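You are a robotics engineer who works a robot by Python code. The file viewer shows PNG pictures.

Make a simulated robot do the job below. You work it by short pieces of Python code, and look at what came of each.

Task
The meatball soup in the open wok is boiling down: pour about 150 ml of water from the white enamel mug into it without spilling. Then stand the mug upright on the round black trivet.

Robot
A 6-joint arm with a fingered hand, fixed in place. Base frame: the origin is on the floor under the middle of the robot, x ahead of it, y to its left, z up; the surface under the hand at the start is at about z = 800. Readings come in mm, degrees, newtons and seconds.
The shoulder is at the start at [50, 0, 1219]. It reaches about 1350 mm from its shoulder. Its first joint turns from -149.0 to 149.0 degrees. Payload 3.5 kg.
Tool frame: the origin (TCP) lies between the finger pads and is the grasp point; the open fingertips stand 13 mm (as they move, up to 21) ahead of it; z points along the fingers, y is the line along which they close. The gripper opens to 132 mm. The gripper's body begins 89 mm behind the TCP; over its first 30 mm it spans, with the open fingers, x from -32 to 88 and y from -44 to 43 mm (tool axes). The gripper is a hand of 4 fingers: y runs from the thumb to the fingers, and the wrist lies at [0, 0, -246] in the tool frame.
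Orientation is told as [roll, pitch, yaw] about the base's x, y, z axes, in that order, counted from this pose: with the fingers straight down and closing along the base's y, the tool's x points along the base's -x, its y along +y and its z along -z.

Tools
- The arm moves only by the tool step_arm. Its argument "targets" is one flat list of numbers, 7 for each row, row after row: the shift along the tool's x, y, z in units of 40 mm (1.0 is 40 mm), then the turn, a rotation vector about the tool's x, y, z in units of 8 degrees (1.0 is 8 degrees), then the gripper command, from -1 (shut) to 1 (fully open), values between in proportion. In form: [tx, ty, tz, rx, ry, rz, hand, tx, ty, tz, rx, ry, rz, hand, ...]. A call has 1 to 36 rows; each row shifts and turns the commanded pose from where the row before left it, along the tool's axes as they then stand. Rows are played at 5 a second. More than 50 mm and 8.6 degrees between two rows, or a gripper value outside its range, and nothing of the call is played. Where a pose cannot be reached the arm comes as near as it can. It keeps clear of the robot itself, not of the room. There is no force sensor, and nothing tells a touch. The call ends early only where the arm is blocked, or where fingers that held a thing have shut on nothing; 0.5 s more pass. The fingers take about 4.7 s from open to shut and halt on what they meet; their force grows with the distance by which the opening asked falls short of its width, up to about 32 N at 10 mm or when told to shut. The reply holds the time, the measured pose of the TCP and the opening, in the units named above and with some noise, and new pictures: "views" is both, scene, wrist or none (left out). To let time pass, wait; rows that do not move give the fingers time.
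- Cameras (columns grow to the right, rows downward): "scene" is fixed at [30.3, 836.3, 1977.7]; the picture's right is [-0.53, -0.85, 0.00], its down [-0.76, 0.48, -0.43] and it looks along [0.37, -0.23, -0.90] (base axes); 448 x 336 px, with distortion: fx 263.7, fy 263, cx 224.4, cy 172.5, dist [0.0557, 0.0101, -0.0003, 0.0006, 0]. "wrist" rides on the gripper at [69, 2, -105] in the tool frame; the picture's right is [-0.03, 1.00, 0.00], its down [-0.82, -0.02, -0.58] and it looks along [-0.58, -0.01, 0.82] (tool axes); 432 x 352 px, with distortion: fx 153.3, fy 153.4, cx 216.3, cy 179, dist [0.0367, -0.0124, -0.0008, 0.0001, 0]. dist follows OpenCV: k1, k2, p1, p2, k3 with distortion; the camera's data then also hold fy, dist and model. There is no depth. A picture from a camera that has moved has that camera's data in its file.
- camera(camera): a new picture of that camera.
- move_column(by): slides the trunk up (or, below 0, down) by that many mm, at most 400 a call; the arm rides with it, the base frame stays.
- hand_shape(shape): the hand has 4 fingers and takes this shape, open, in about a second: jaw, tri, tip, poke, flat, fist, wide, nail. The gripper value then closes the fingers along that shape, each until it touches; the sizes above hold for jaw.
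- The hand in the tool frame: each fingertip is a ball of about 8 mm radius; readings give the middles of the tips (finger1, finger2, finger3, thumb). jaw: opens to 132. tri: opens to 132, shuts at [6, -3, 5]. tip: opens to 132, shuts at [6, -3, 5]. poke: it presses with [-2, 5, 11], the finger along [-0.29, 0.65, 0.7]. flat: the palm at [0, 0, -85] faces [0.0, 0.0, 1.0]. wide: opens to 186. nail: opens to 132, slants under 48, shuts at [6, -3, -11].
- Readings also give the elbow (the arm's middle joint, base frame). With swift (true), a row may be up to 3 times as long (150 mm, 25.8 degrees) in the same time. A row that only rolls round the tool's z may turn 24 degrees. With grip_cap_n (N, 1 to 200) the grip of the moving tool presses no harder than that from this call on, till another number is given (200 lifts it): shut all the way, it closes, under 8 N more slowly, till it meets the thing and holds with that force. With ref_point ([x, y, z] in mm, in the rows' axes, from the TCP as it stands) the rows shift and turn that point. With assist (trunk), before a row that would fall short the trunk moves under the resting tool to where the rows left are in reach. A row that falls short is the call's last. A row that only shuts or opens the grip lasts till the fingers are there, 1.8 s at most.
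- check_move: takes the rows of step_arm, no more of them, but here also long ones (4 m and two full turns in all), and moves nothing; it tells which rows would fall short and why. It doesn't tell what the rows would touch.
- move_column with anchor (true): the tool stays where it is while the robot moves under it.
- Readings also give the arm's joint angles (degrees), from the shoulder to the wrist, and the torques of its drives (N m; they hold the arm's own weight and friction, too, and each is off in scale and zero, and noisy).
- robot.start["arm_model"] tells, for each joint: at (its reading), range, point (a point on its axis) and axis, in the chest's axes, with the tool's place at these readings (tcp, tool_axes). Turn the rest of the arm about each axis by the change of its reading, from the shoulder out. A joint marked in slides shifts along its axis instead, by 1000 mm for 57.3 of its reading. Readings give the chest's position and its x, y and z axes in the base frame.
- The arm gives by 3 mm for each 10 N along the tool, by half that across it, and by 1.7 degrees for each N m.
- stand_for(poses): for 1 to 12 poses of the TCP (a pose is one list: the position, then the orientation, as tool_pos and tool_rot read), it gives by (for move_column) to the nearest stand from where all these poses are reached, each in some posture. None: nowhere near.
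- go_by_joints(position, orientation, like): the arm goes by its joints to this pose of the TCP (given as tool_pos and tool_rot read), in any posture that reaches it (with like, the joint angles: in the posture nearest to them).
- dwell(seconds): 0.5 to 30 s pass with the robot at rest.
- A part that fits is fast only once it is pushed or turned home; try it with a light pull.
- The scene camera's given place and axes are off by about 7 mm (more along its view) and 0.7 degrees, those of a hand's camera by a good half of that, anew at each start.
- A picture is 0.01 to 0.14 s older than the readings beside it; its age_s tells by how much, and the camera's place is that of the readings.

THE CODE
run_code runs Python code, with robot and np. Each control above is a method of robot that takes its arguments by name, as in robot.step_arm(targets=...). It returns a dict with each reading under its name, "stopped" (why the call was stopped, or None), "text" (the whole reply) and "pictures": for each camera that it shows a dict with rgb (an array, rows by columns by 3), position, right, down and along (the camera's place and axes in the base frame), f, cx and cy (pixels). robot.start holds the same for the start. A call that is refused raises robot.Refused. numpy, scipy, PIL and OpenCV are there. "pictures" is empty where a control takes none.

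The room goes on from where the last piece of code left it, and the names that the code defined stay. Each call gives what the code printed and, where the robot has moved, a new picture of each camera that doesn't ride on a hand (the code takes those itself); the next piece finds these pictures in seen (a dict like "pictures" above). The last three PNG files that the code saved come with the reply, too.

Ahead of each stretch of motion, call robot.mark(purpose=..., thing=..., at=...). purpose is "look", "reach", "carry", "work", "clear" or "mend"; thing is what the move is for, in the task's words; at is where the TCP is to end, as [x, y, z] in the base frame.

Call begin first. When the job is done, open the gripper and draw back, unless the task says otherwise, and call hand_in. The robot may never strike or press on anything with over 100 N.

Request:
begin()

```text
The code runs in /workdir/runs/start0.
t: 0.0
tool_pos: [963.9, 33.2, 972.9]
tool_rot: [0.0, 0.0, 0.0]
width: 131.9
shape: jaw
fingertips: [[18.2, 73.9, 4.9], [-17.4, 73.7, 5.2], [-17.8, -73.8, 4.5], [17.8, -74.1, 5.4]]
joint angles: [-2.0, 0.0, 10.9, 14.0, 0.0, -90.0, -88.0]
joint torques: [0.17, -0.17, 0.14, -0.25, -0.01, 0.0, 0.01]
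elbow: [865.0, 28.4, 1219.1]
trunk travel left (down, up): [-884.0, 86.0]
chest position: [0.9, 0.1, 1218.6]
chest axes: [[1.0, 0.0, 0.0], [0.0, 1.0, 0.0], [0.0, 0.0, 1.0]]
at 0 s; pictures: scene
```

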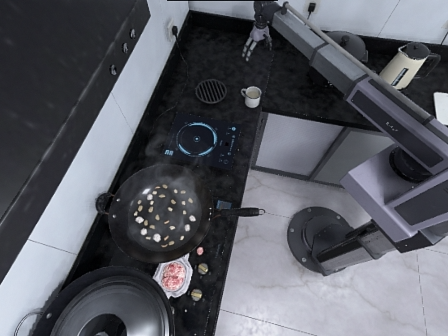

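```python
import numpy as np, cv2, json
from PIL import Image
print({k:v for k,v in robot.start.items() if k not in('pictures',)})
s=robot.camera(camera='scene'); w=robot.camera(camera='wrist')
print(s['text']); print(w['text'])
P=s['pictures']['scene']; print({k:v for k,v in P.items() if k!='rgb'})
W=w['pictures']['wrist']; print({k:v for k,v in W.items() if k!='rgb'})
Image.fromarray(P['rgb']).resize((448*3,336*3),Image.LANCZOS).save('scene.png')
Image.fromarray(W['rgb']).resize((432*3,352*3),Image.LANCZOS).save('wrist.png')
```

```text
{'stopped': None, 'text': 't: 0.0\ntool_pos: [963.9, 33.2, 972.9]\ntool_rot: [0.0, 0.0, 0.0]\nwidth: 131.9\nshape: jaw\nfingertips: [[18.2, 73.9, 4.9], [-17.4, 73.7, 5.2], [-17.8, -73.8, 4.5], [17.8, -74.1, 5.4]]\njoint angles: [-2.0, 0.0, 10.9, 14.0, 0.0, -90.0, -88.0]\njoint torques: [0.17, -0.17, 0.14, -0.25, -0.01, 0.0, 0.01]\nelbow: [865.0, 28.4, 1219.1]\ntrunk travel left (down, up): [-884.0, 86.0]\nchest position: [0.9, 0.1, 1218.6]\nchest axes: [[1.0, 0.0, 0.0], [0.0, 1.0, 0.0], [0.0, 0.0, 1.0]]', 't': 0.0, 'tool_pos': [963.9, 33.2, 972.9], 'tool_rot': [0.0, 0.0, 0.0], 'width': 131.9, 'shape': 'jaw', 'fingertips': [[18.2, 73.9, 4.9], [-17.4, 73.7, 5.2], [-17.8, -73.8, 4.5], [17.8, -74.1, 5.4]], 'joint angles': [-2.0, 0.0, 10.9, 14.0, 0.0, -90.0, -88.0], 'joint torques': [0.17, -0.17, 0.14, -0.25, -0.01, 0.0, 0.01], 'elbow': [865.0, 28.4, 1219.1], 'trunk travel left (down, up)': [-884.0, 86.0], 'chest position': [0.9, 0.1, 1218.6], 'chest axes': [[1.0, 0.0, 0.0], [0.0, 1.0, 0.0], [0.0, 0.0, 1.0]], 'arm_model': {'at': [-2.02, 0.0, 10.94, 14.0, -0.01, -90.0, -87.98], 'range': [[-147.0, 147.0], [0.0, 0.0], [0.0, 18.0], [0.0, 18.0], [-164.0, 164.0], [-115.0, 115.0], [-172.0, 172.0]], 'point': [[50.0, 0.0, -110.0], [50.0, 0.0, 0.0],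 [600.6, 19.4, 0.0], [864.8, 28.7, 0.0], [864.8, 28.7, 0.0], [964.7, 32.2, 0.0], [964.7, 32.2, -65.0]], 'axis': [[0.0, 0.0, -1.0], [0.0, 0.0, 0.0], [0.9994, 0.0352, 0.0], [0.9994, 0.0352, 0.0], [0.9994, 0.0352, 0.0], [0.0352, -0.9994, 0.0001], [0.0, -0.0001, -1.0]], 'slides': [False, False, True, True, False, False, False], 'tcp': [964.7, 32.2, -246.3], 'tool_axes': [[-1.0, 0.0001, 0.0], [0.0001, 1.0, -0.0001], [0.0, -0.0001, -1.0]]}}
taken
taken
{'position': array([  30.3,  836.3, 1977.7]), 'right': array([-0.5299, -0.8481,  0.    ]), 'down': array([-0.7644,  0.4776, -0.4331]), 'along': array([ 0.3673, -0.2295, -0.9013]), 'f': 263.7, 'cx': 224.4, 'cy': 172.5, 'fy': 263.0, 'dist': array([ 0.0557,  0.0101, -0.0003,  0.0006,  0.    ]), 'model': 'radial', 'age_s': 0.059}
{'position': array([ 895.5,   34.5, 1078.4]), 'right': array([0.0256, 0.9997, 0.0016]), 'down': array([ 0.8161, -0.0219,  0.5776]), 'along': array([ 0.5774, -0.0134, -0.8163]), 'f': 153.3, 'cx': 216.3, 'cy': 179.0, 'fy': 153.4, 'dist': array([ 0.0367, -0.0124, -0.0008,  0.0001,  0.    ]), 'model': 'radial', 'age_s': 0.022}
at 0 s; pictures: scene.png, wrist.png
```

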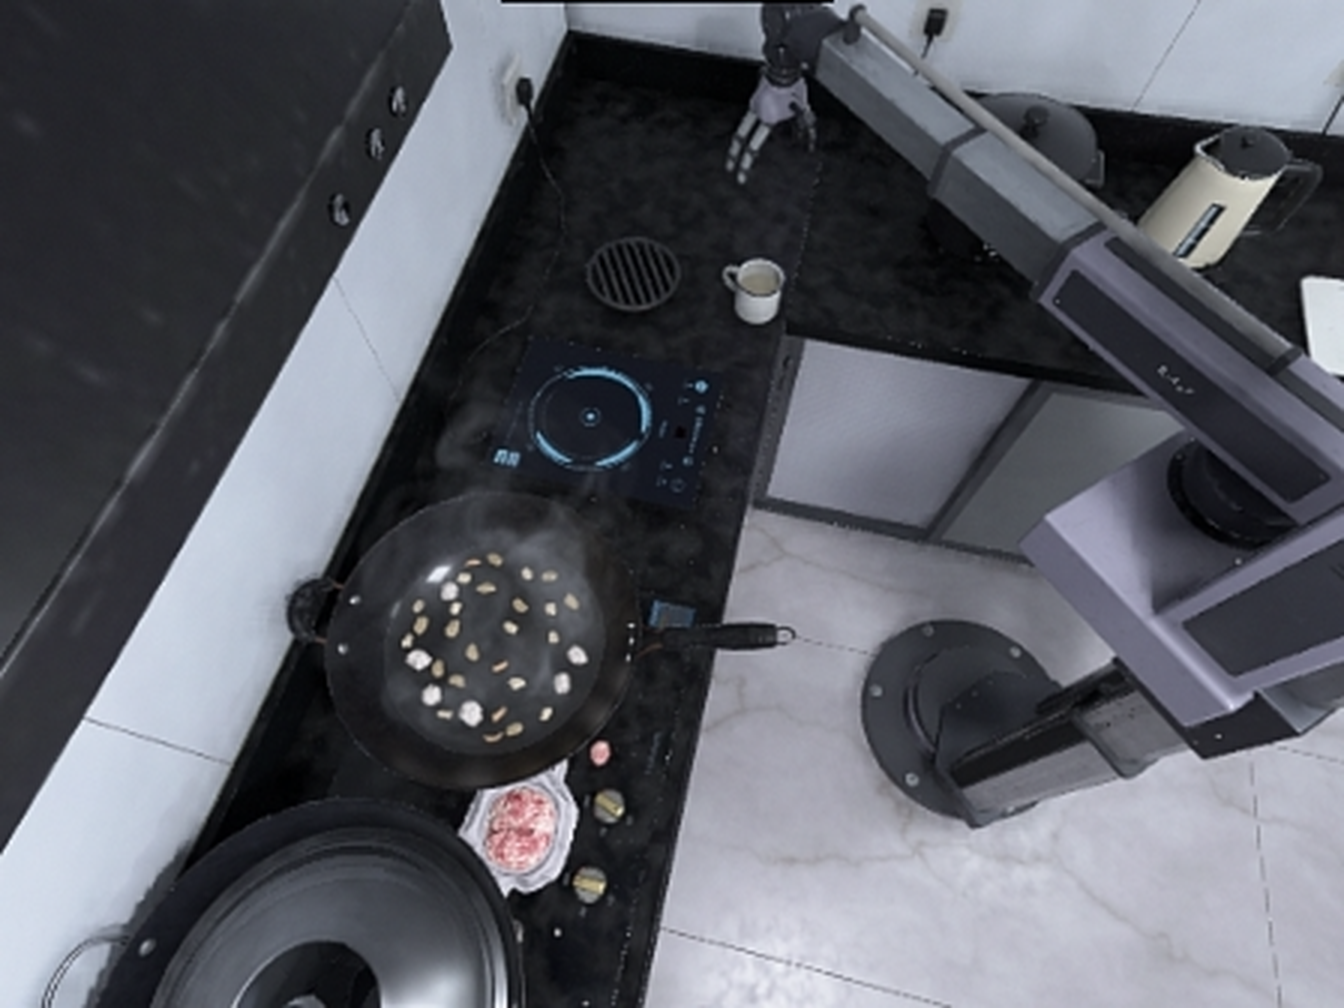

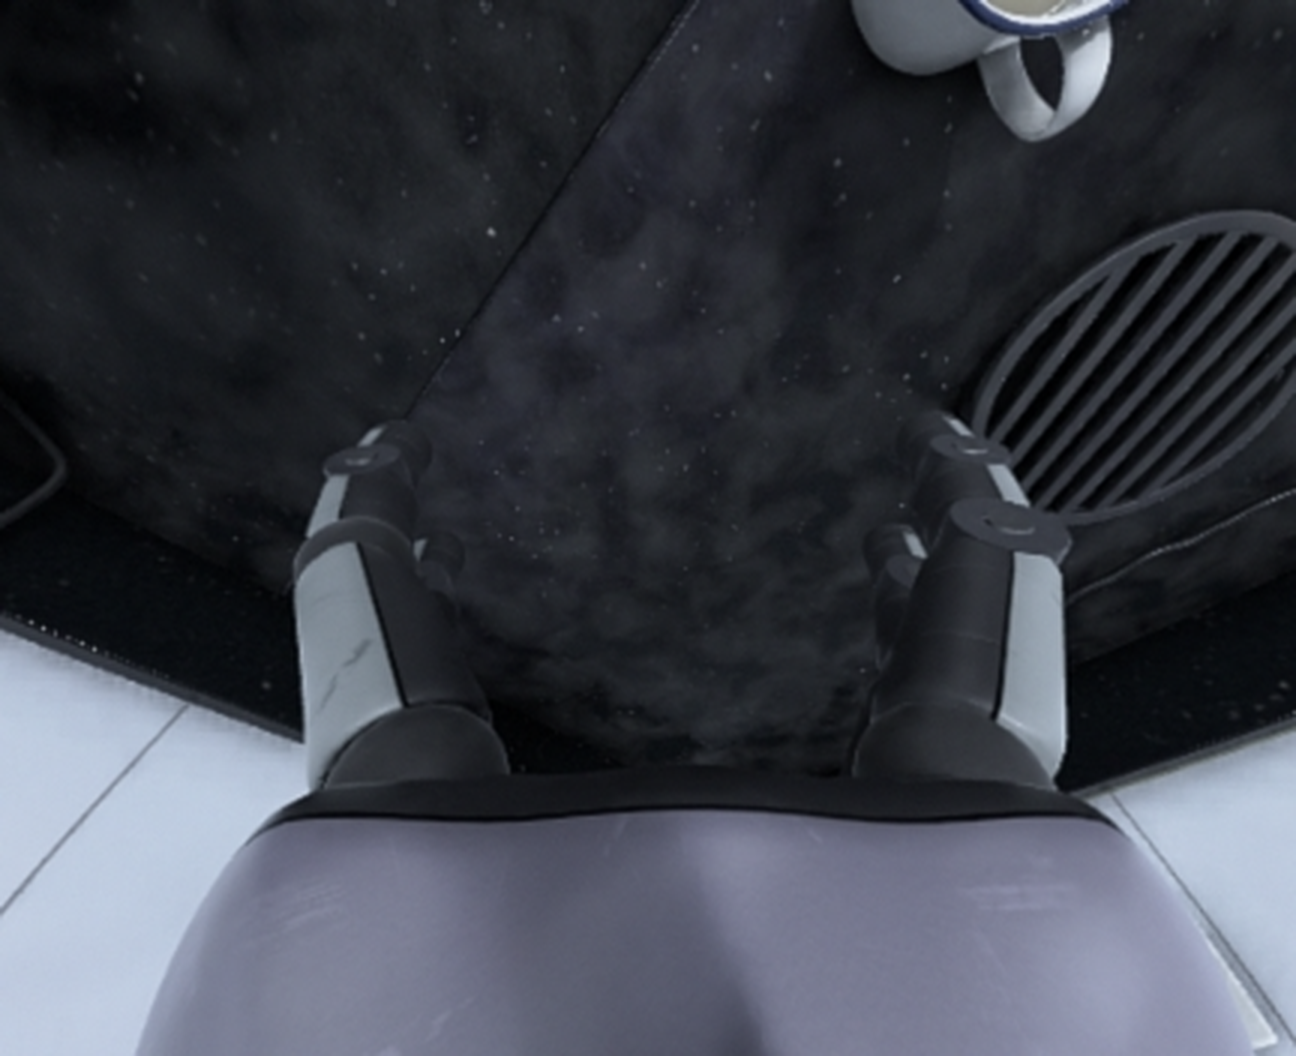

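```python
def grab(cam,n=8):
    ims=[];Q=None
    for i in range(n):
        Q=robot.camera(camera=cam)['pictures'][cam]; ims.append(Q['rgb'].astype(np.float32))
    Q=dict(Q); Q['avg']=np.mean(ims,0); Q['ims']=ims
    return Q
def Kd(C): return np.array([[C['f'],0,C['cx']],[0,C['fy'],C['cy']],[0,0,1.]]),np.array(C['dist'],float)
def Rc(C): return np.array([C['right'],C['down'],C['along']],float)
def ray(C,u,v):
    K,d=Kd(C); p=cv2.undistortPoints(np.array([[[u,v]]],float),K,d)[0,0]
    r=Rc(C).T@np.array([p[0],p[1],1]); return r/np.linalg.norm(r)
def onz(C,u,v,z):
    r=ray(C,u,v); o=np.array(C['position'],float); return o+r*(z-o[2])/r[2]
def proj(C,X):
    X=np.atleast_2d(X).astype(float); K,d=Kd(C)
    Y=(X-np.array(C['position']))@Rc(C).T
    return cv2.projectPoints(Y,np.zeros(3),np.zeros(3),K,d)[0][:,0]
def crop(C,u0,v0,u1,v1,k,name,gamma=1.0,curves=(),grid=10,key='avg'):
    im=C[key] if key in C else C['rgb']
    im=np.clip(im[v0:v1,u0:u1].astype(np.float32)/255,0,1)**gamma*255
    im=np.clip(cv2.resize(im,None,fx=k,fy=k,interpolation=cv2.INTER_CUBIC),0,255).astype(np.uint8).copy()
    if grid:
        for u in range((u0+grid-1)//grid*grid,u1,grid):
            x=int((u-u0+.5)*k); cv2.line(im,(x,0),(x,8),(255,255,0),1); cv2.putText(im,str(u),(x-12,20),0,.4,(255,255,0),1)
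        for v in range((v0+grid-1)//grid*grid,v1,grid):
            y=int((v-v0+.5)*k); cv2.line(im,(0,y),(8,y),(255,255,0),1); cv2.putText(im,str(v),(10,y+4),0,.4,(255,255,0),1)
    for X,col in curves:
        p=proj(C,X); p=(p-[u0,v0]+.5)*k-.5
        for q in p:
            if np.all(np.abs(q)<1e5): cv2.circle(im,(int(round(q[0])),int(round(q[1]))),1,col,-1)
    Image.fromarray(im).save(name)
S0=grab('scene',12); W0=grab('wrist',12)
crop(S0,232,78,272,114,24,'a.png',grid=5)
crop(W0,270,0,400,70,9,'b.png',gamma=.7)
crop(S0,85,140,275,310,6,'c.png',gamma=.6)
print(onz(S0,252,103,800),onz(S0,211,91,810),onz(S0,161,213,950))
for rows in ([0,0,3,0,0,0,1],[0,0,-2,0,0,0,1],[0,0,6,0,0,0,1],[5,0,0,0,0,0,1]):
    print(robot.check_move(targets=rows)['text'])
```

```text
[797.79363267 173.12616433 800.        ] [987.79722118 328.75287908 810.        ] [430.61741042 886.04872993 950.        ]
would fall short: row 1 (row 1: the arm can't take that pose from this posture; short by 119.0 mm and 0.0 degrees; no clear posture reaches the last pose from here; with assist the robot looks for a place from which the rows are in reach)
fingertips at the last pose, as now bent (base frame): [[947.0, 106.0, 848.0], [983.0, 106.0, 848.0], [983.0, -42.0, 848.0], [947.0, -42.0, 848.0]]
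would fall short: row 1 (row 1: the arm can't take that pose from this posture; short by 81.0 mm and 0.0 degrees; no clear posture reaches the last pose from here; with assist the robot looks for a place from which the rows are in reach)
fingertips at the last pose, as now bent (base frame): [[947.0, 106.0, 1048.0], [983.0, 106.0, 1048.0], [983.0, -42.0, 1048.0], [947.0, -42.0, 1048.0]]
would fall short: row 1 (row 1: the arm can't take that pose from this posture; short by 239.0 mm and 0.0 degrees; no clear posture reaches the last pose from here; with assist the robot looks for a place from which the rows are in reach)
fingertips at the last pose, as now bent (base frame): [[947.0, 106.0, 728.0], [983.0, 106.0, 728.0], [983.0, -42.0, 728.0], [947.0, -42.0, 728.0]]
every row is in reach
fingertips at the last pose, as now bent (base frame): [[747.0, 106.0, 968.0], [783.0, 106.0, 968.0], [783.0, -42.0, 968.0], [747.0, -42.0, 968.0]]
at 0 s; pictures: scene, a.png, b.png, c.png
```

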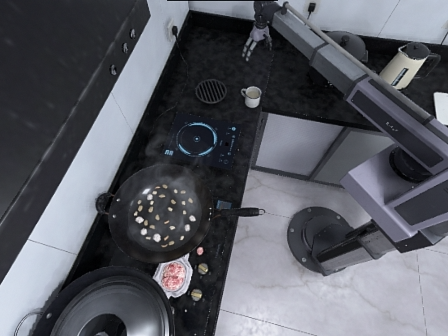

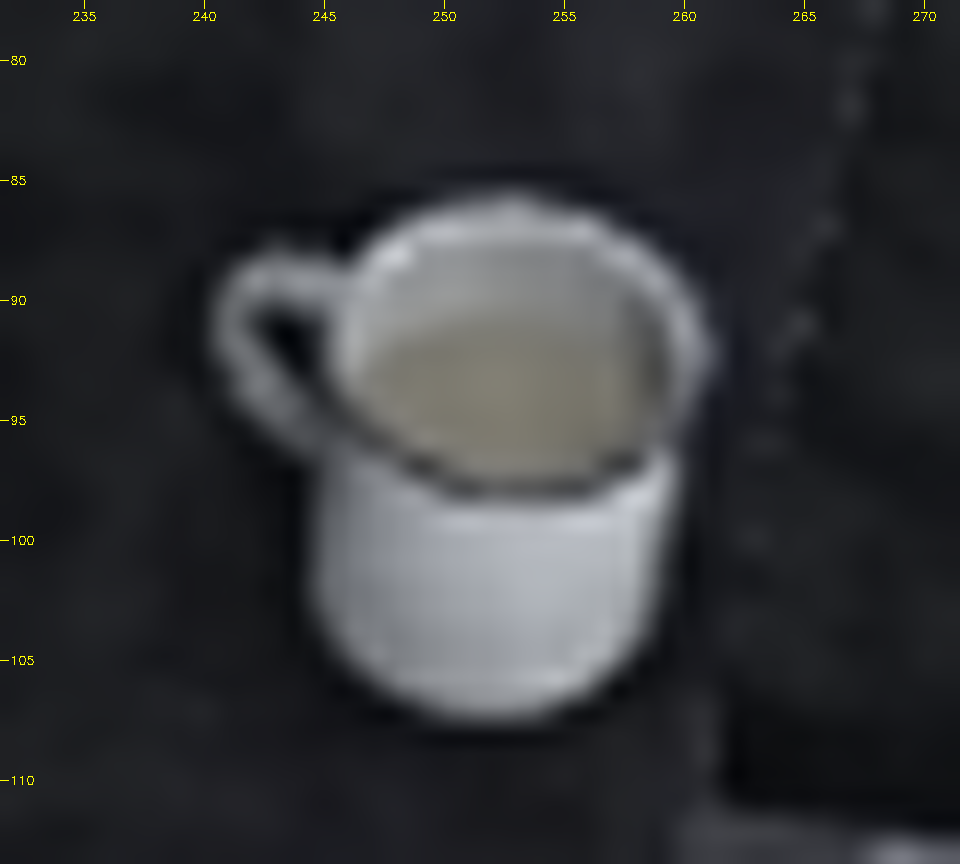

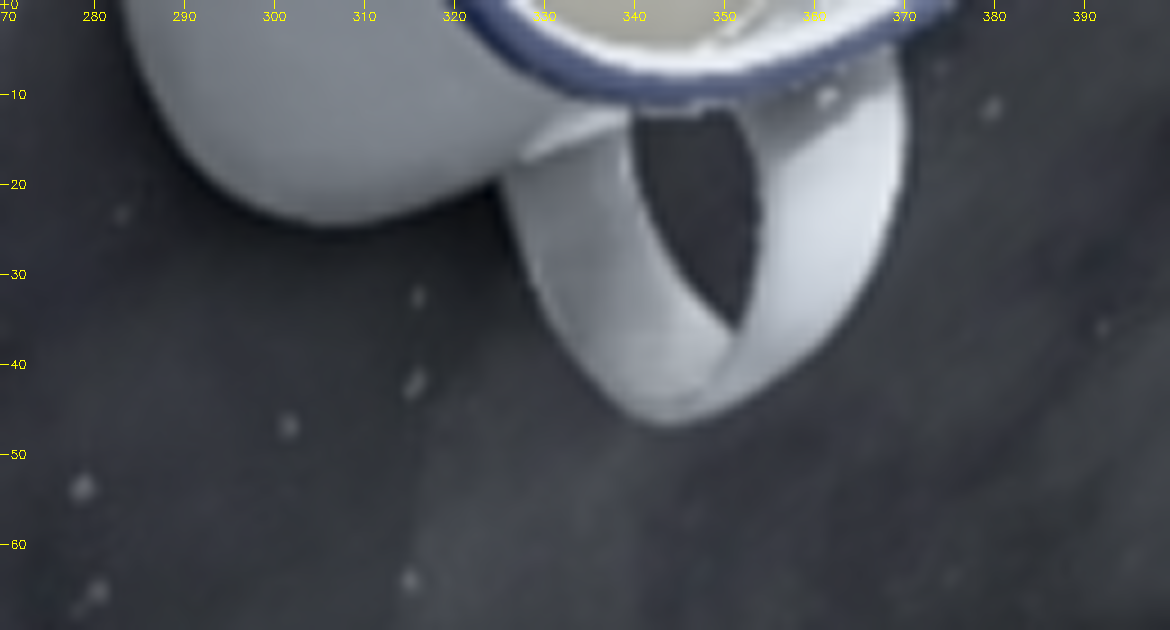

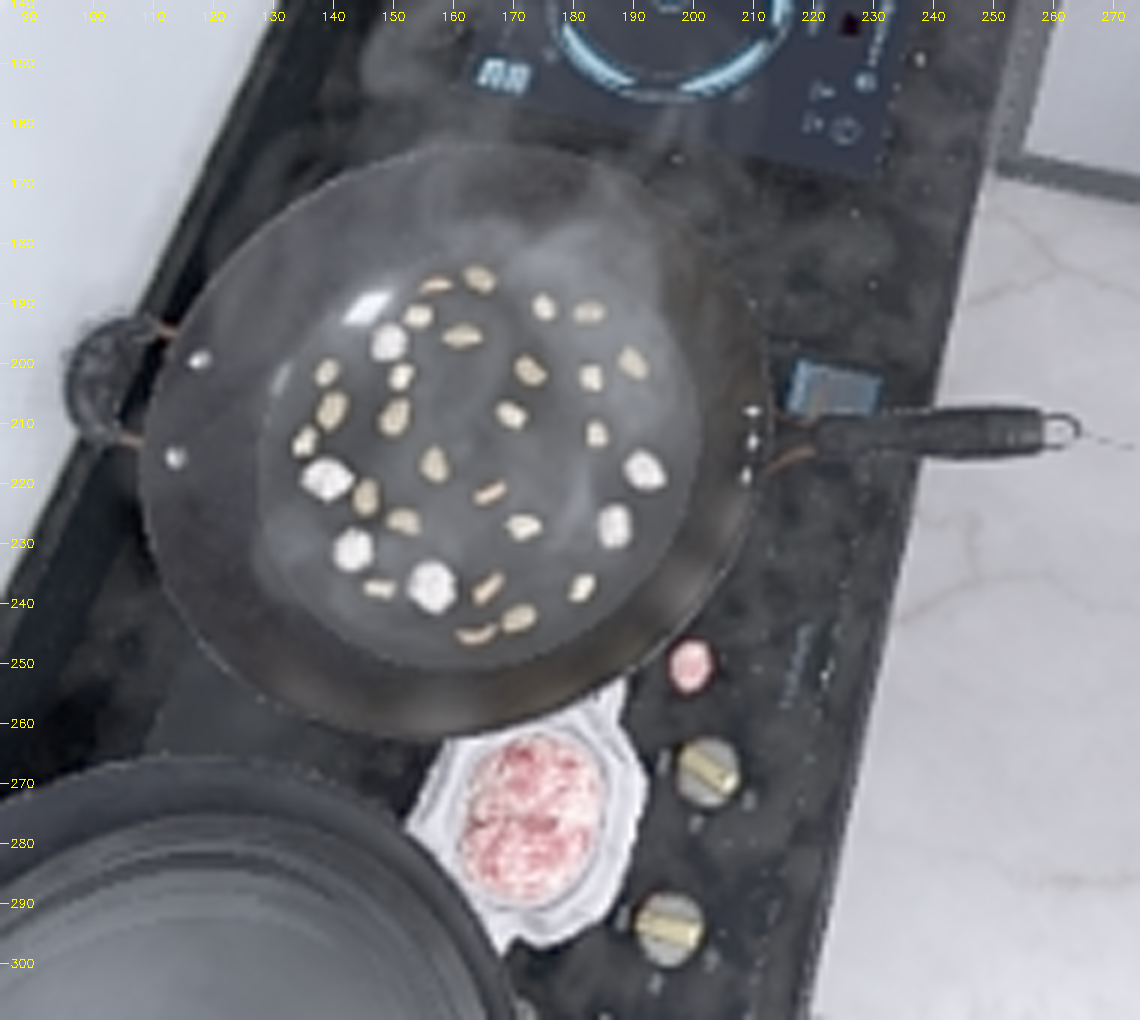

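```python
for rows in ([0,0,.05,0,0,0,1],[0,0,.15,0,0,0,1],[0,0,.25,0,0,0,1],[0,0,.5,0,0,0,1],[0,0,-.5,0,0,0,1],[0,0,.1,0,0,0,1]*10):
    r=robot.check_move(targets=rows); print(rows[:7],r['text'])
print({k:v for k,v in r.items() if k!='text'})
print(robot.stand_for(poses=[[800,170,850,0,-80,12]]))
crop(S0,188,72,234,110,22,'a.png',grid=5,gamma=.5)
crop(W0,310,55,432,190,8,'b.png',gamma=.6)
crop(S0,235,0,295,70,14,'c.png',gamma=.6,grid=5,curves=[(np.array([[963.9-x,33.2+y,972.9-z] for x,y,z in robot.start['fingertips']]),(255,0,0))])
```

```text
[0, 0, 0.05, 0, 0, 0, 1] every row is in reach
fingertips at the last pose, as now bent (base frame): [[947.0, 106.0, 966.0], [983.0, 106.0, 966.0], [983.0, -42.0, 966.0], [947.0, -42.0, 966.0]]
[0, 0, 0.15, 0, 0, 0, 1] would fall short: row 1 (row 1: the arm can't take that pose from this posture; short by 6.0 mm and 0.0 degrees; no clear posture reaches the last pose from here; with assist the robot looks for a place from which the rows are in reach)
fingertips at the last pose, as now bent (base frame): [[947.0, 106.0, 962.0], [983.0, 106.0, 962.0], [983.0, -42.0, 962.0], [947.0, -42.0, 962.0]]
[0, 0, 0.25, 0, 0, 0, 1] would fall short: row 1 (row 1: the arm can't take that pose from this posture; short by 10.0 mm and 0.0 degrees; no clear posture reaches the last pose from here; with assist the robot looks for a place from which the rows are in reach)
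fingertips at the last pose, as now bent (base frame): [[947.0, 106.0, 958.0], [983.0, 106.0, 958.0], [983.0, -42.0, 958.0], [947.0, -42.0, 958.0]]
[0, 0, 0.5, 0, 0, 0, 1] would fall short: row 1 (row 1: the arm can't take that pose from this posture; short by 20.0 mm and 0.0 degrees; no clear posture reaches the last pose from here; with assist the robot looks for a place from which the rows are in reach)
fingertips at the last pose, as now bent (base frame): [[947.0, 106.0, 948.0], [983.0, 106.0, 948.0], [983.0, -42.0, 948.0], [947.0, -42.0, 948.0]]
[0, 0, -0.5, 0, 0, 0, 1] would fall short: row 1 (row 1: the arm can't take that pose from this posture; short by 20.0 mm and 0.0 degrees; no clear posture reaches the last pose from here; with assist the robot looks for a place from which the rows are in reach)
fingertips at the last pose, as now bent (base frame): [[947.0, 106.0, 988.0], [983.0, 106.0, 988.0], [983.0, -42.0, 988.0], [947.0, -42.0, 988.0]]
[0, 0, 0.1, 0, 0, 0, 1] would fall short: row 1, 2, 3, 4, 5, 6, 7, 8, 9, 10 (row 1: the arm can't take that pose from this posture; short by 4.0 mm and 0.0 degrees; no clear posture reaches the last pose from here; with assist the robot looks for a place from which the rows are in reach)
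fingertips at the last pose, as now bent (base frame): [[947.0, 106.0, 928.0], [983.0, 106.0, 928.0], [983.0, -42.0, 928.0], [947.0, -42.0, 928.0]]
{'stopped': None, 'would fall short': "row 1, 2, 3, 4, 5, 6, 7, 8, 9, 10 (row 1: the arm can't take that pose from this posture; short by 4.0 mm and 0.0 degrees; no clear posture reaches the last pose from here; with assist the robot looks for a place from which the rows are in reach)", 'fingertips at the last pose, as now bent (base frame)': [[947.0, 106.0, 928.0], [983.0, 106.0, 928.0], [983.0, -42.0, 928.0], [947.0, -42.0, 928.0]], 'pictures': {}}
{'stopped': None, 'text': 'by: None', 'by': None, 'pictures': {}}
at 0 s; pictures: scene, a.png, b.png, c.png
```

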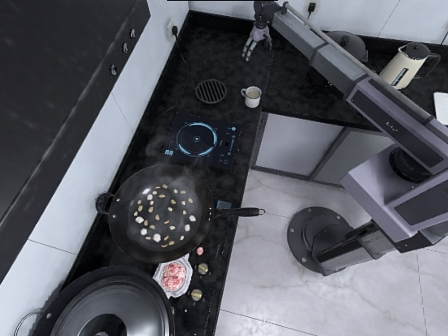

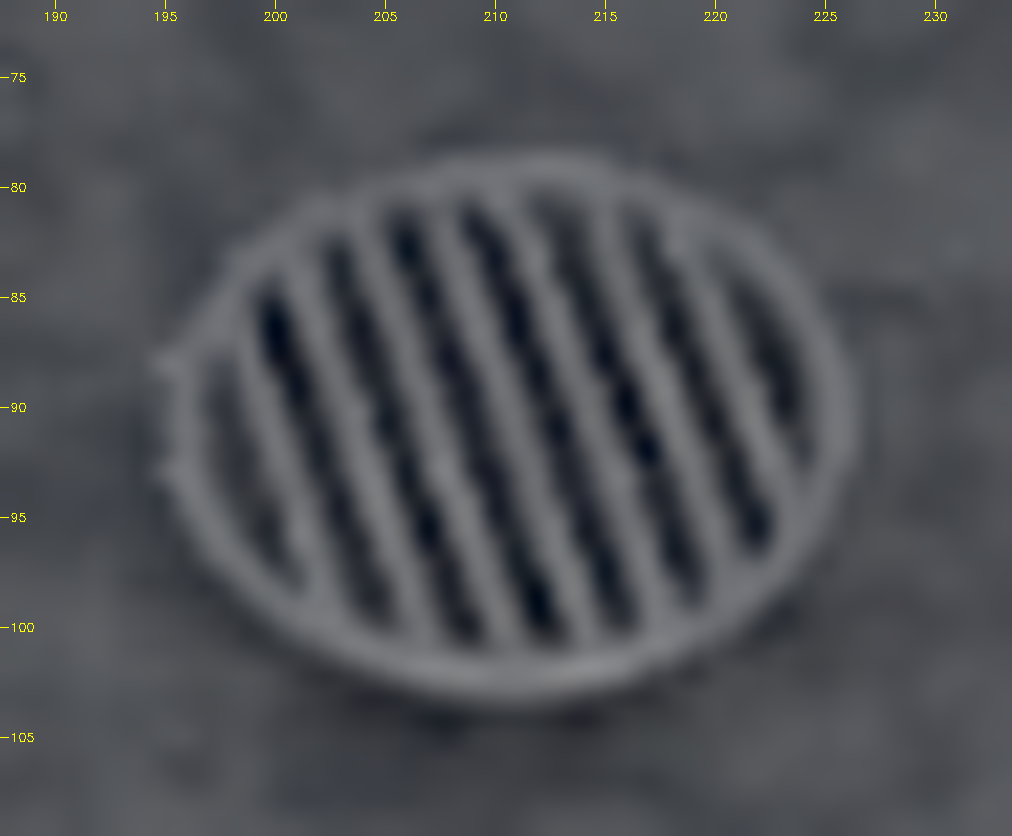

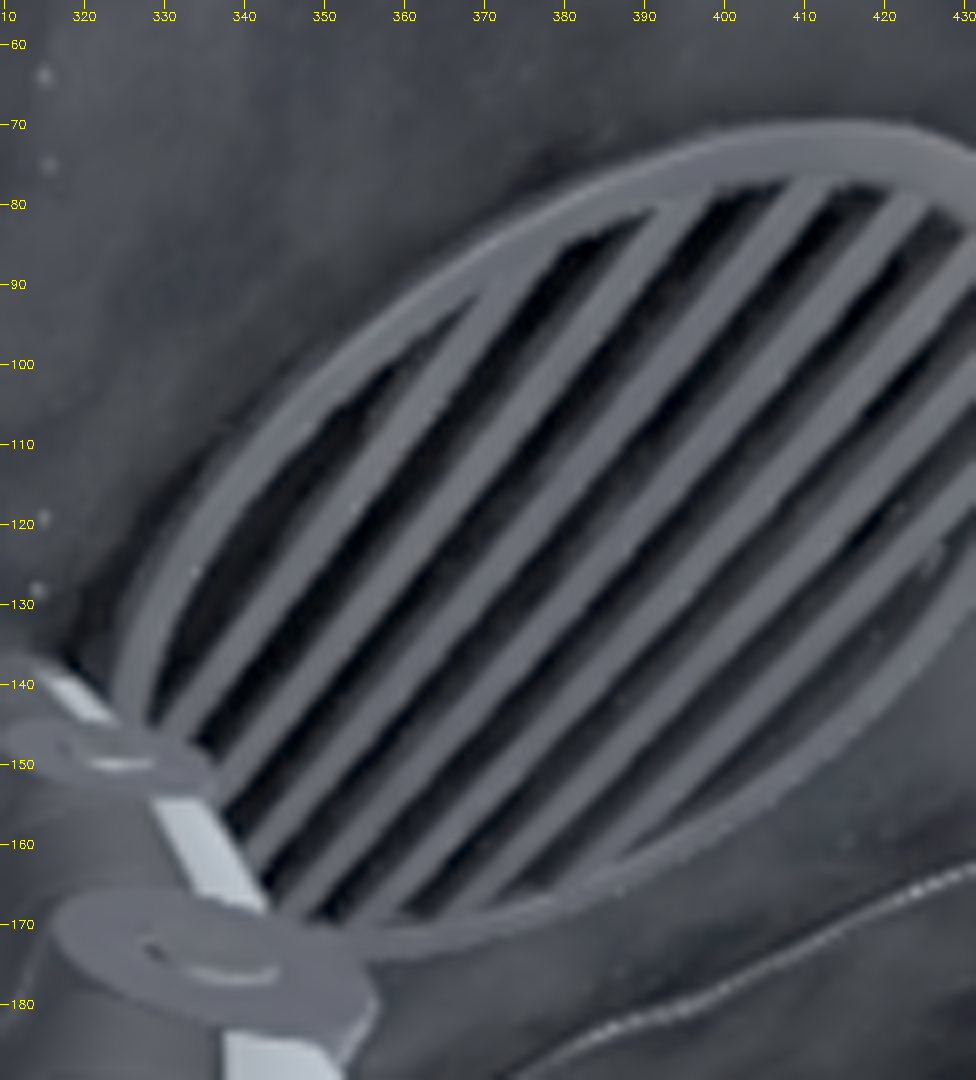

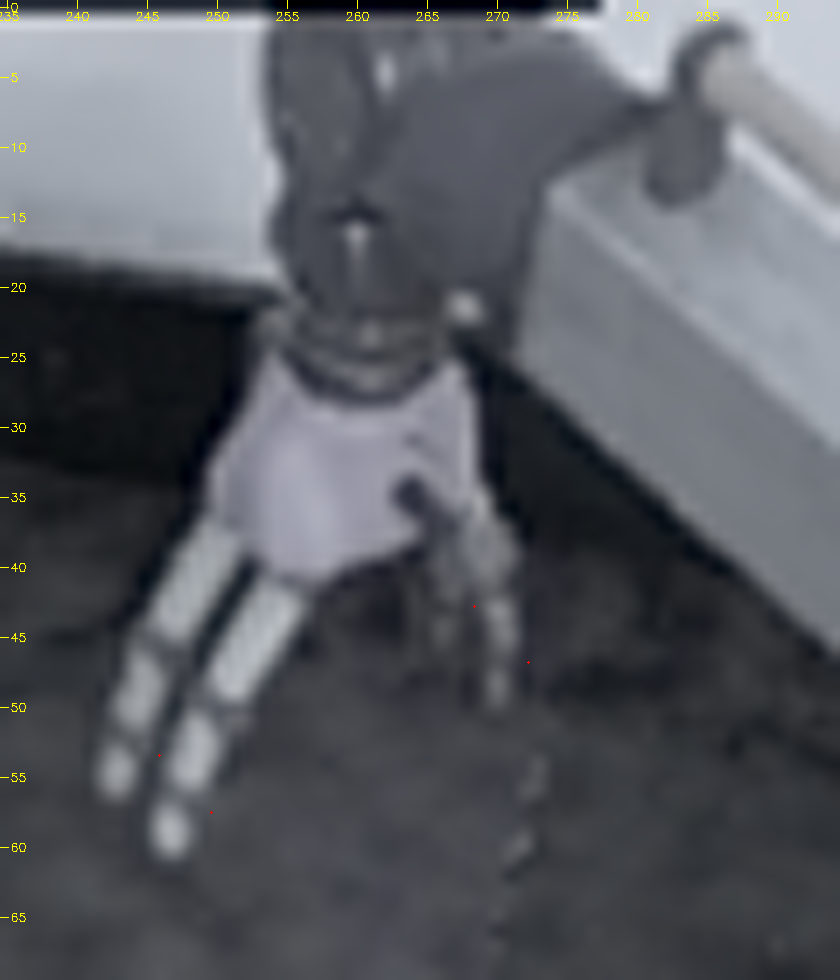

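```python
from scipy.spatial.transform import Rotation as Rot
from scipy.optimize import least_squares
def adj(C,p):
    # p: rotvec (deg, camera axes), shift (mm, camera axes)
    R=Rc(C); U,_,Vt=np.linalg.svd(R); R=U@Vt
    R2=Rot.from_rotvec(np.radians(p[:3])).as_matrix()@R
    D=dict(C); D['right'],D['down'],D['along']=R2; D['position']=np.array(C['position'])+R.T@np.array(p[3:6]); return D
def circ(c,r,n=120):
    t=np.linspace(0,2*np.pi,n,endpoint=False); return np.c_[c[0]+r*np.cos(t),c[1]+r*np.sin(t),np.full(n,c[2])]
def px(pts,u0,v0,k): return np.array(pts,float)/k+[u0-.5,v0-.5]
def cres(C,pts,X):
    p=proj(C,X).astype(np.float32).reshape(-1,1,2)
    q=proj(C,X); out=[]
    a=q; b=np.roll(q,-1,0); d=b-a
    for s_ in pts:
        t=np.clip(((s_-a)*d).sum(1)/(d*d).sum(1),0,1); e=s_-(a+t[:,None]*d); n=np.linalg.norm(e,axis=1); i=n.argmin()
        out.append(n[i]*np.sign(d[i,0]*e[i,1]-d[i,1]*e[i,0]))
    return np.array(out)
tr_s=px([(540,150),(700,195),(820,290),(858,410),(820,535),(700,655),(520,706),(330,655),(205,545),(166,420),(230,275),(380,180)],188,72,22)
tr_w=px([(112,705),(135,595),(200,490),(300,380),(450,262),(600,178),(820,119),(950,142),(965,615),(880,715),(750,822),(600,905),(420,958)],310,55,8)
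mr_s=px([(515,192),(640,235),(712,340),(665,462),(530,508),(400,462),(326,350),(385,235)],232,78,24)
mr_w=px([(445,5),(490,55),(560,95),(660,108),(780,88),(880,47),(950,5)],270,0,9)
mb_s=px([(490,720),(400,700),(580,698)],232,78,24)
mb_w=px([(330,226),(230,200),(165,130),(430,207)],270,0,9)
ft=np.array([[963.9-x,33.2+y,972.9-z] for x,y,z in robot.start['fingertips']])
ft_s=px([(175,838),(120,778),(440,628),(495,688)],235,0,14)
def res(p):
    S=adj(S0,p[:6]); Wc=adj(W0,p[6:12]); t=p[12:16]; m=p[16:21]
    r=[p[:3]/.5,p[3:6]/[5,5,9],p[6:9]/.3,p[9:12]/3]
    r+=[cres(S,tr_s,circ(t[:3],t[3]+1))/.4,cres(Wc,tr_w,circ(t[:3],t[3]))/.7]
    r+=[cres(S,mr_s,circ(m[:3],m[3]))/.4,cres(Wc,mr_w,circ(m[:3],m[3]))/.7]
    r+=[cres(S,mb_s,circ([m[0],m[1],804],m[4]))/.5,cres(Wc,mb_w,circ([m[0],m[1],804],m[4]))/1]
    r+=[((proj(S,ft)-ft_s)/.6).ravel()]
    return np.concatenate(r)
p0=np.r_[np.zeros(12),985,315,815,85,812,150,885,42,38]
f=least_squares(res,p0); print(np.round(f.x,2),f.cost); print(np.round(np.sqrt(np.diag(np.linalg.inv(f.jac.T@f.jac))),2))
pS=f.x[:6]; pW=f.x[6:12]; triv=f.x[12:16]; mug=f.x[16:21]
S=adj(S0,pS); Wc=adj(W0,pW)
def tri(obs):
    A=np.zeros((3,3));b=np.zeros(3)
    for C,(u,v) in obs:
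        r=ray(C,u,v);M=np.eye(3)-np.outer(r,r);A+=M;b+=M@np.array(C['position'])
    return np.linalg.solve(A,b)
for z in (850,860,870,880): 
    a=onz(Wc,346,45,z); b=onz(S,240.7,90.5,z); c=onz(Wc,361,18,z);print(z,a,b,c,[np.degrees(np.arctan2(*(q[:2]-mug[:2])[::-1])).round() for q in (a,b,c)])
wk=px([(480,142),(330,180),(220,270),(160,380),(141,480),(170,600),(270,700),(420,740),(560,712),(680,630),(755,510),(772,400),(745,290),(680,205),(580,152)],85,140,6)
so=px([(260,450),(290,570),(370,645),(470,668),(590,625),(670,530),(700,420),(670,320),(280,370)],85,140,6)
for nm,pts in (('wok',wk),('soup',so)):
  for z in (880,920,960,1000):
    g=least_squares(lambda q:cres(S,pts,circ([q[0],q[1],z],q[2])),[430,880,190]); print(nm,z,g.x.round(),g.cost.round(1))
print('handle end',onz(S,264,211,1000),onz(S,264,211,950))
crop(S,232,78,272,114,24,'a.png',grid=5,curves=[(circ(mug[:3],mug[3]),(255,0,0)),(circ([mug[0],mug[1],804],mug[4]),(0,255,0))])
crop(S,0,0,448,336,3,'b.png',gamma=.55,grid=20)
```

```text
[-1.9000e-01 -4.7000e-01  5.0000e-02  1.5400e+00 -2.3800e+00 -8.4000e-01
  1.0000e-01  6.0000e-02  1.0000e-02  1.5000e-01 -2.4100e+00 -4.9000e-01
  9.9256e+02  3.1124e+02  8.0998e+02  8.9550e+01  8.0890e+02  1.5067e+02
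  8.7575e+02  4.6920e+01  4.4130e+01] 13.340858112905693
[0.2  0.22 0.35 4.65 4.66 8.1  0.26 0.27 0.27 2.06 2.2  2.31 2.74 2.29
 2.62 0.69 2.15 2.12 2.09 0.51 1.02]
850 [877.42630155 178.57604126 850.        ] [872.67722897 187.4903855  850.        ] [856.22624768 184.59143784 850.        ] [np.float64(22.0), np.float64(30.0), np.float64(36.0)]
860 [878.12230801 172.25004006 860.        ] [865.22538102 193.21469041 860.        ] [857.85447863 178.00092316 860.        ] [np.float64(17.0), np.float64(37.0), np.float64(29.0)]
870 [878.81831447 165.92403886 870.        ] [857.77353307 198.93899532 870.        ] [859.48270957 171.41040849 870.        ] [np.float64(12.0), np.float64(45.0), np.float64(22.0)]
880 [879.51432094 159.59803766 880.        ] [850.32168513 204.66330023 880.        ] [861.11094052 164.81989381 880.        ] [np.float64(7.0), np.float64(53.0), np.float64(15.0)]
wok 880 [474. 865. 223.] 0.3
wok 920 [458. 864. 215.] 0.3
wok 960 [442. 863. 207.] 0.3
wok 1000 [426. 862. 199.] 0.3
soup 880 [451. 862. 156.] 1.5
soup 920 [436. 861. 151.] 1.5
soup 960 [421. 860. 145.] 1.5
soup 1000 [406. 859. 139.] 1.5
handle end [ 208.37941009  533.58076626 1000.        ] [217.43427922 518.24293058 950.        ]
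at 0 s; pictures: a.png, b.png
```

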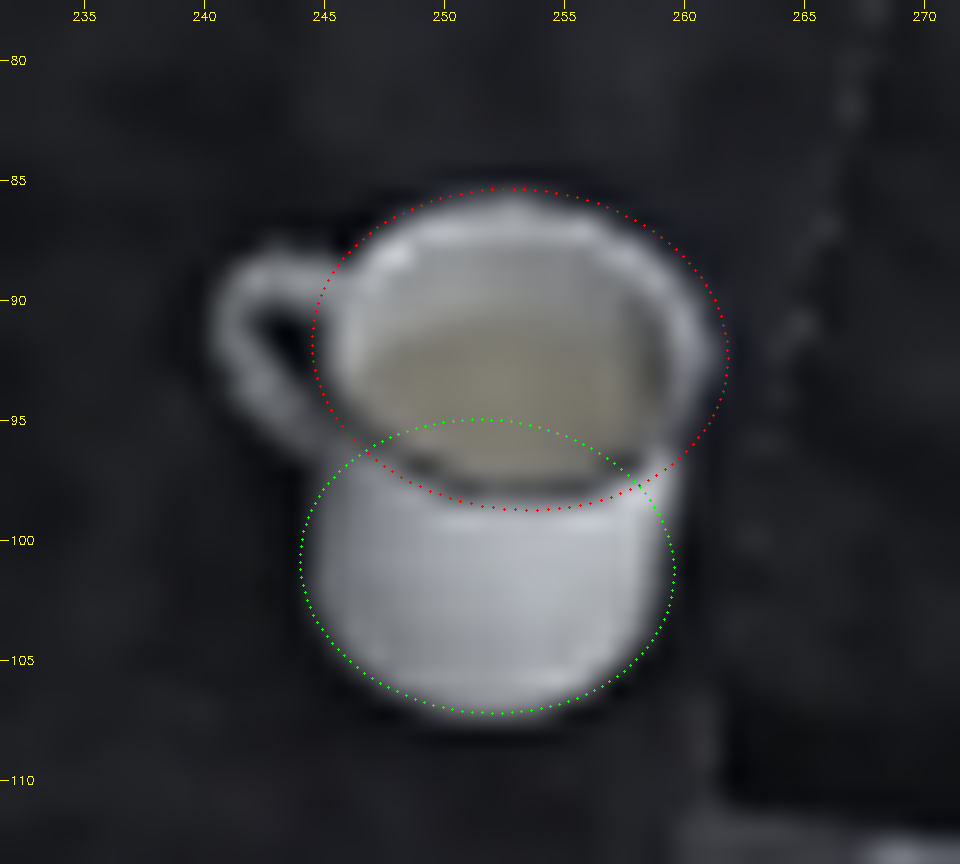

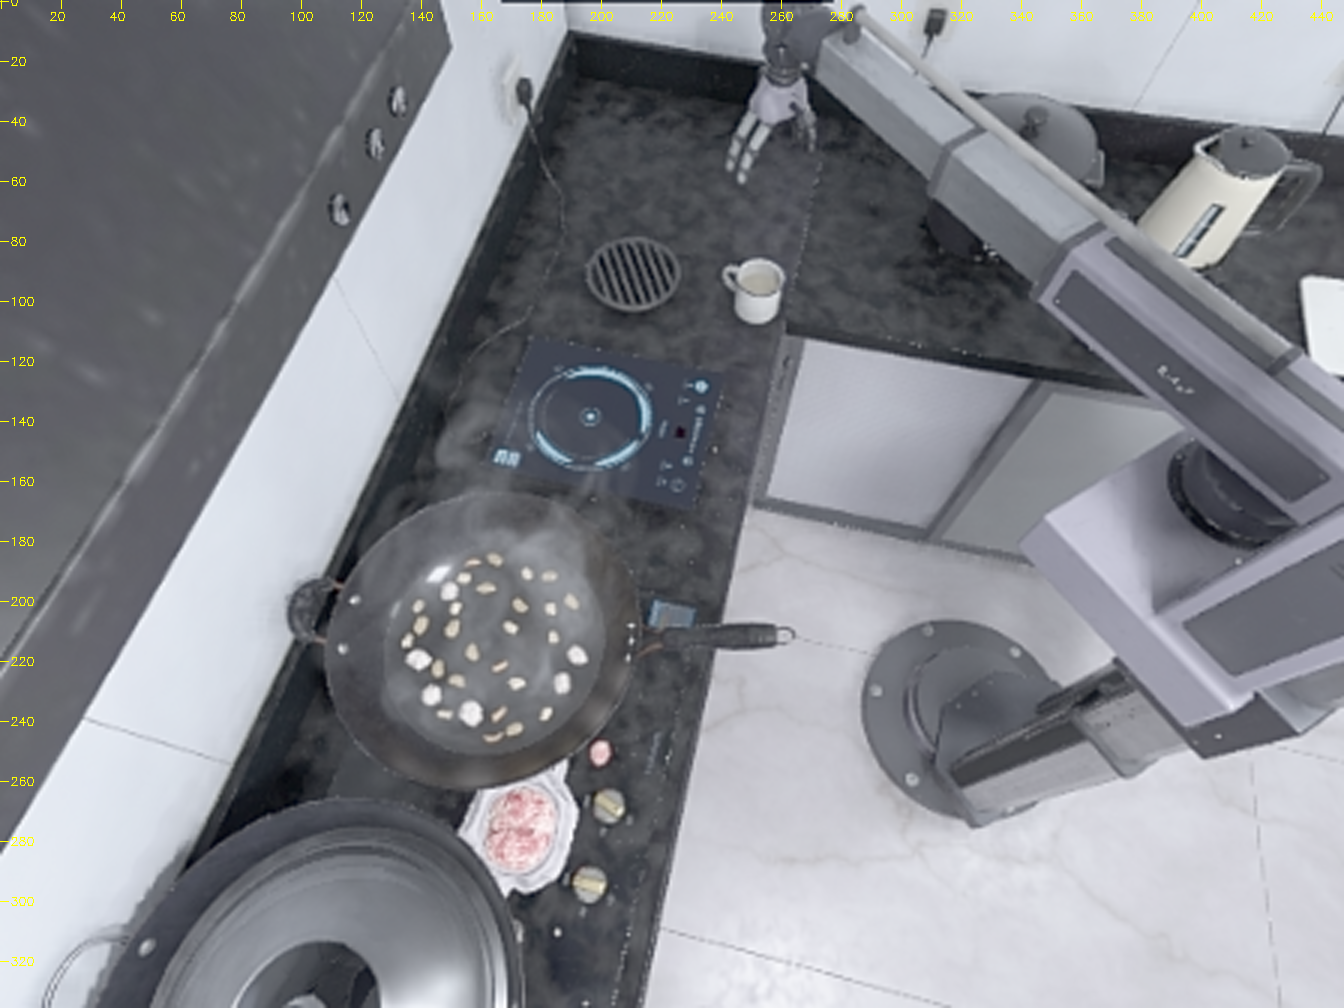

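```python
np.set_printoptions(suppress=True,precision=2,linewidth=160)
AM=robot.start['arm_model']
def fk(q,cz):
    T=np.eye(4)
    for i in range(7):
        ax=np.array(AM['axis'][i],float); d=q[i]-AM['at'][i]
        if not ax.any(): continue
        ax/=np.linalg.norm(ax); M=np.eye(4)
        if AM['slides'][i]: M[:3,3]=ax*d*1000/57.3
        else:
            R=Rot.from_rotvec(ax*np.radians(d)).as_matrix(); p=np.array(AM['point'][i]); M[:3,:3]=R; M[:3,3]=p-R@p
        T=T@M
    p=T[:3,:3]@np.array(AM['tcp'])+T[:3,3]+[0,0,cz]; return p,T[:3,:3]@R0
R0=np.diag([-1.,1,-1])
def Rof(rpy): return Rot.from_euler('xyz',rpy,degrees=True).as_matrix()@R0
def rpy(R): return Rot.from_matrix(R@R0.T).as_euler('xyz',degrees=True)
def Rha(phi,al):
    f_,a=np.radians([phi,al]); z=np.array([np.cos(a)*np.cos(f_),np.cos(a)*np.sin(f_),-np.sin(a)]); x=np.array([np.sin(a)*np.cos(f_),np.sin(a)*np.sin(f_),np.cos(a)])
    return np.c_[x,np.cross(z,x),z]
def torows(start,poses,g):
    p,R=start; rows=[]
    for i,(p2,R2) in enumerate(poses):
        rows.append(np.r_[R.T@(p2-p)/40,np.degrees(Rot.from_matrix(R.T@R2).as_rotvec())/8,g[i] if np.ndim(g) else g]); p,R=p2,R2
    rows=np.array(rows); print('rows',len(rows),'max mm',np.linalg.norm(rows[:,:3],axis=1).max()*40,'max deg',np.linalg.norm(rows[:,3:6],axis=1).max()*8)
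    return rows.ravel().tolist()
def prof(n,ramp):
    v=np.array([np.sin(np.pi/2*min(1,(i+.5)/ramp,(n-i-.5)/ramp))**1.5 for i in range(n)]); return np.cumsum(v)/v.sum()
cz=1219.0
q0=np.array(AM['at']); cur=fk(q0,cz); print(cur)
az=np.degrees(np.arctan2(mug[1],mug[0]-50)); print(az,np.hypot(mug[1],mug[0]-50))
q1=np.array([-az,0,.5,.5,0,-20,90]); pre=fk(q1,cz); print(pre,Rha(az,20),rpy(pre[1]))
path=[fk(q0+(q1-q0)*s_,cz) for s_ in prof(26,3)]
rows=torows(cur,path,1); print(robot.check_move(targets=rows)['text'])
for z in (838,836,840,845,935,1035): print(z,robot.stand_for(poses=[[809,151,z,*rpy(pre[1])]])['text'])
print([robot.camera(camera='wrist')['pictures']['wrist']['position'] for i in range(4)])
print(robot.camera(camera='wrist').keys())
```

```text
(array([964.7,  32.2, 972.7]), array([[-1.,  0.,  0.],
       [ 0.,  1.,  0.],
       [ 0.,  0., -1.]]))
11.229151253792043 773.7117413023112
(array([ 764.97,  141.89, 1134.76]), array([[ 0.34,  0.19,  0.92],
       [ 0.07, -0.98,  0.18],
       [ 0.94,  0.  , -0.34]])) [[ 0.34  0.19  0.92]
 [ 0.07 -0.98  0.18]
 [ 0.94  0.   -0.34]] [   0.     70.   -168.78]
rows 26 max mm 17.53171054682206 max deg 8.03381466814571
every row is in reach
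fingertips at the last pose, as now bent (base frame): [[790.0, 71.0, 1150.0], [778.0, 69.0, 1116.0], [749.0, 214.0, 1116.0], [761.0, 217.0, 1150.0]]
838 by: None
836 by: -300.0
840 by: None
845 by: None
935 by: -200.0
1035 by: -100.0
[array([ 895.5,   34.5, 1078.4]), array([ 895.5,   34.5, 1078.4]), array([ 895.5,   34.5, 1078.4]), array([ 895.5,   34.5, 1078.4])]
dict_keys(['stopped', 'text', 'taken', 'pictures'])
at 0 s; pictures: scene
```

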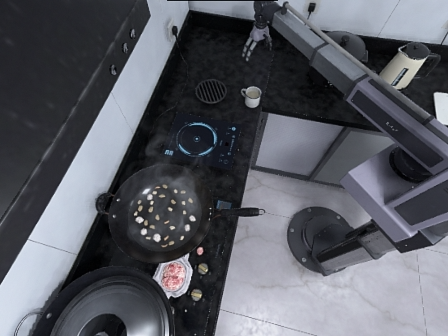

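```python
robot.mark(purpose='reach',thing='white enamel mug',at=[809,151,838])
r=robot.step_arm(targets=rows,views='none'); print(r['text']); cur=pre
log=[r]
W1=grab('wrist',10); S1=grab('scene',10)
cv=[(circ(mug[:3],mug[3]),(255,0,0)),(circ([mug[0],mug[1],804],mug[4]),(0,255,0)),(circ(triv[:3],triv[3]),(255,0,0))]
crop(adj(W1,pW),0,0,432,352,3,'a.png',grid=20,curves=cv,gamma=.7)
```

```text
t: 5.9
tool_pos: [765.6, 142.5, 1135.7]
tool_rot: [-0.1, 70.1, -169.1]
width: 131.9
shape: jaw
fingertips: [[18.2, 73.9, 4.9], [-17.4, 73.7, 5.2], [-17.8, -73.8, 4.5], [17.8, -74.1, 5.4]]
joint angles: [-11.3, 0.0, 0.1, 0.9, -0.9, -19.9, 91.0]
joint torques: [0.41, -0.17, 0.05, 0.32, 0.08, 1.12, -0.01]
elbow: [440.2, 80.4, 1215.4]
joints allow a turn about the tool's z of: [80.0, -260.0]
trunk travel left (down, up): [-884.0, 86.0]
chest position: [0.9, -0.0, 1219.1]
chest axes: [[1.0, 0.0, 0.0], [0.0, 1.0, 0.0001], [0.0, -0.0001, 1.0]]
at 6 s; pictures: scene, a.png
```

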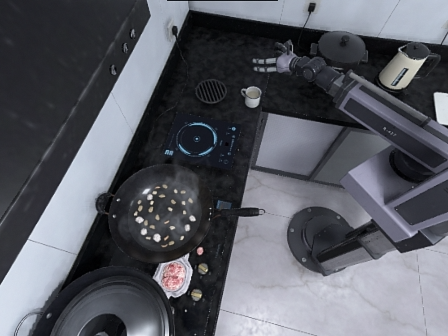

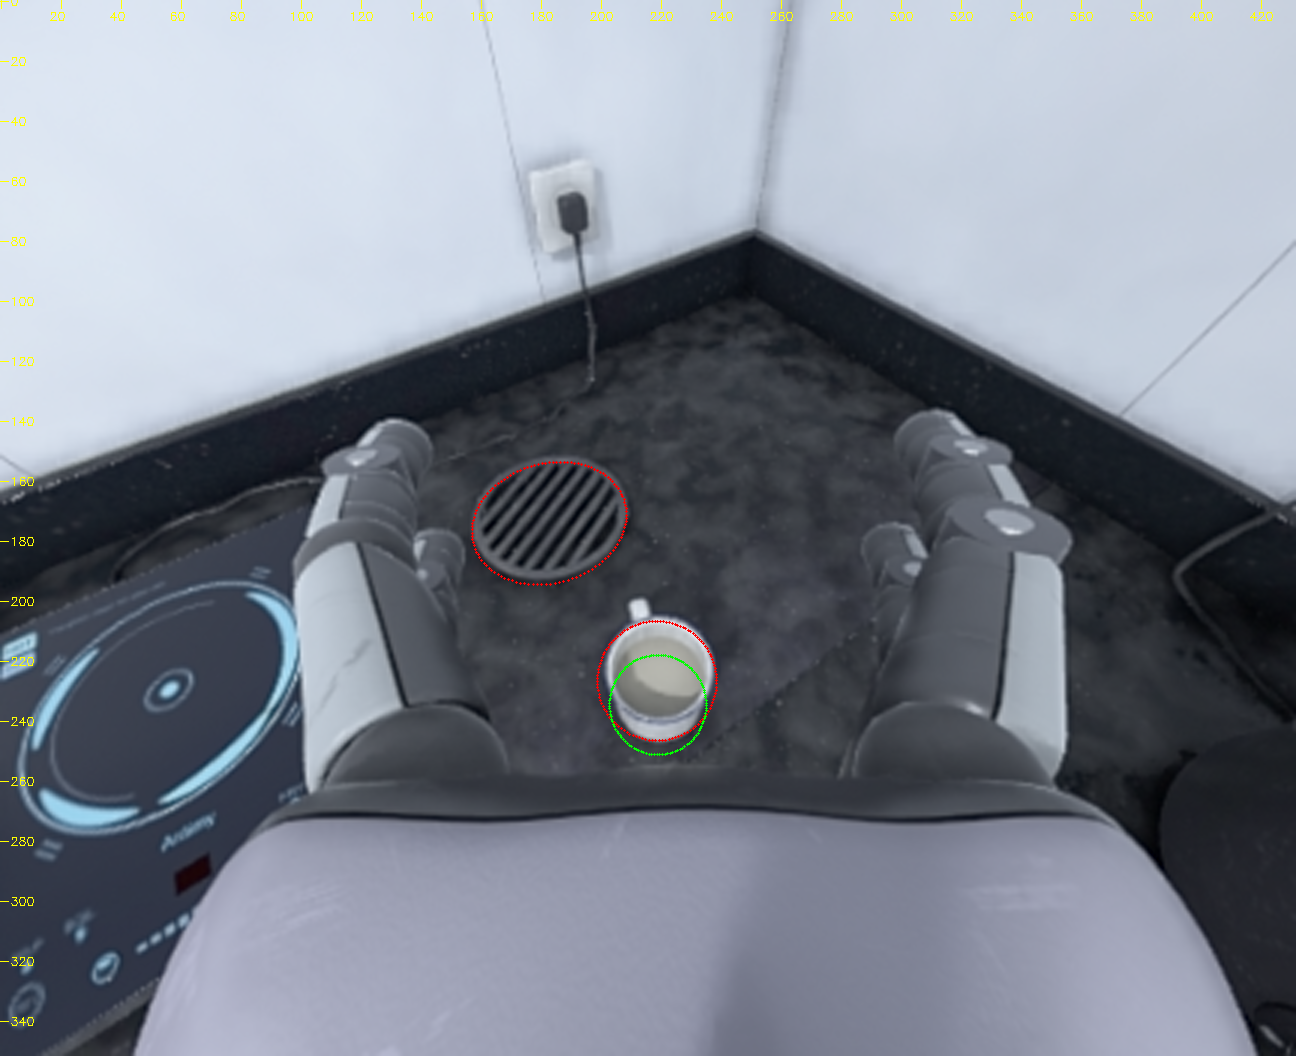

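```python
r=robot.move_column(by=-200); print(r['text']); log.append(r); cur=(cur[0]+[0,0,-200],cur[1])
W2=grab('wrist',12); S2=grab('scene',8)
crop(adj(W1,pW),150,145,250,255,10,'a.png',grid=10,gamma=.8)
crop(adj(W2,pW),0,0,432,352,3,'b.png',grid=20,gamma=.7)
crop(adj(W2,pW),165,115,270,230,10,'c.png',grid=10,gamma=1.2)
```

```text
t: 8.7
tool_pos: [766.1, 141.5, 935.3]
tool_rot: [0.1, 70.1, -168.9]
width: 131.9
shape: jaw
fingertips: [[18.2, 73.9, 4.9], [-17.4, 73.7, 5.2], [-17.8, -73.8, 4.5], [17.8, -74.1, 5.4]]
joint angles: [-11.3, 0.0, 0.1, 0.9, -0.8, -19.8, 90.9]
joint torques: [-0.2, -0.11, 0.33, -0.04, -0.04, 1.04, 0.07]
elbow: [443.6, 79.2, 1019.1]
trunk travel left (down, up): [-684.0, 286.0]
chest position: [1.4, -0.7, 1018.0]
chest axes: [[1.0, 0.0, 0.0], [0.0, 1.0, 0.0], [0.0, 0.0, 1.0]]
at 9 s; pictures: scene, a.png, b.png, c.png
```

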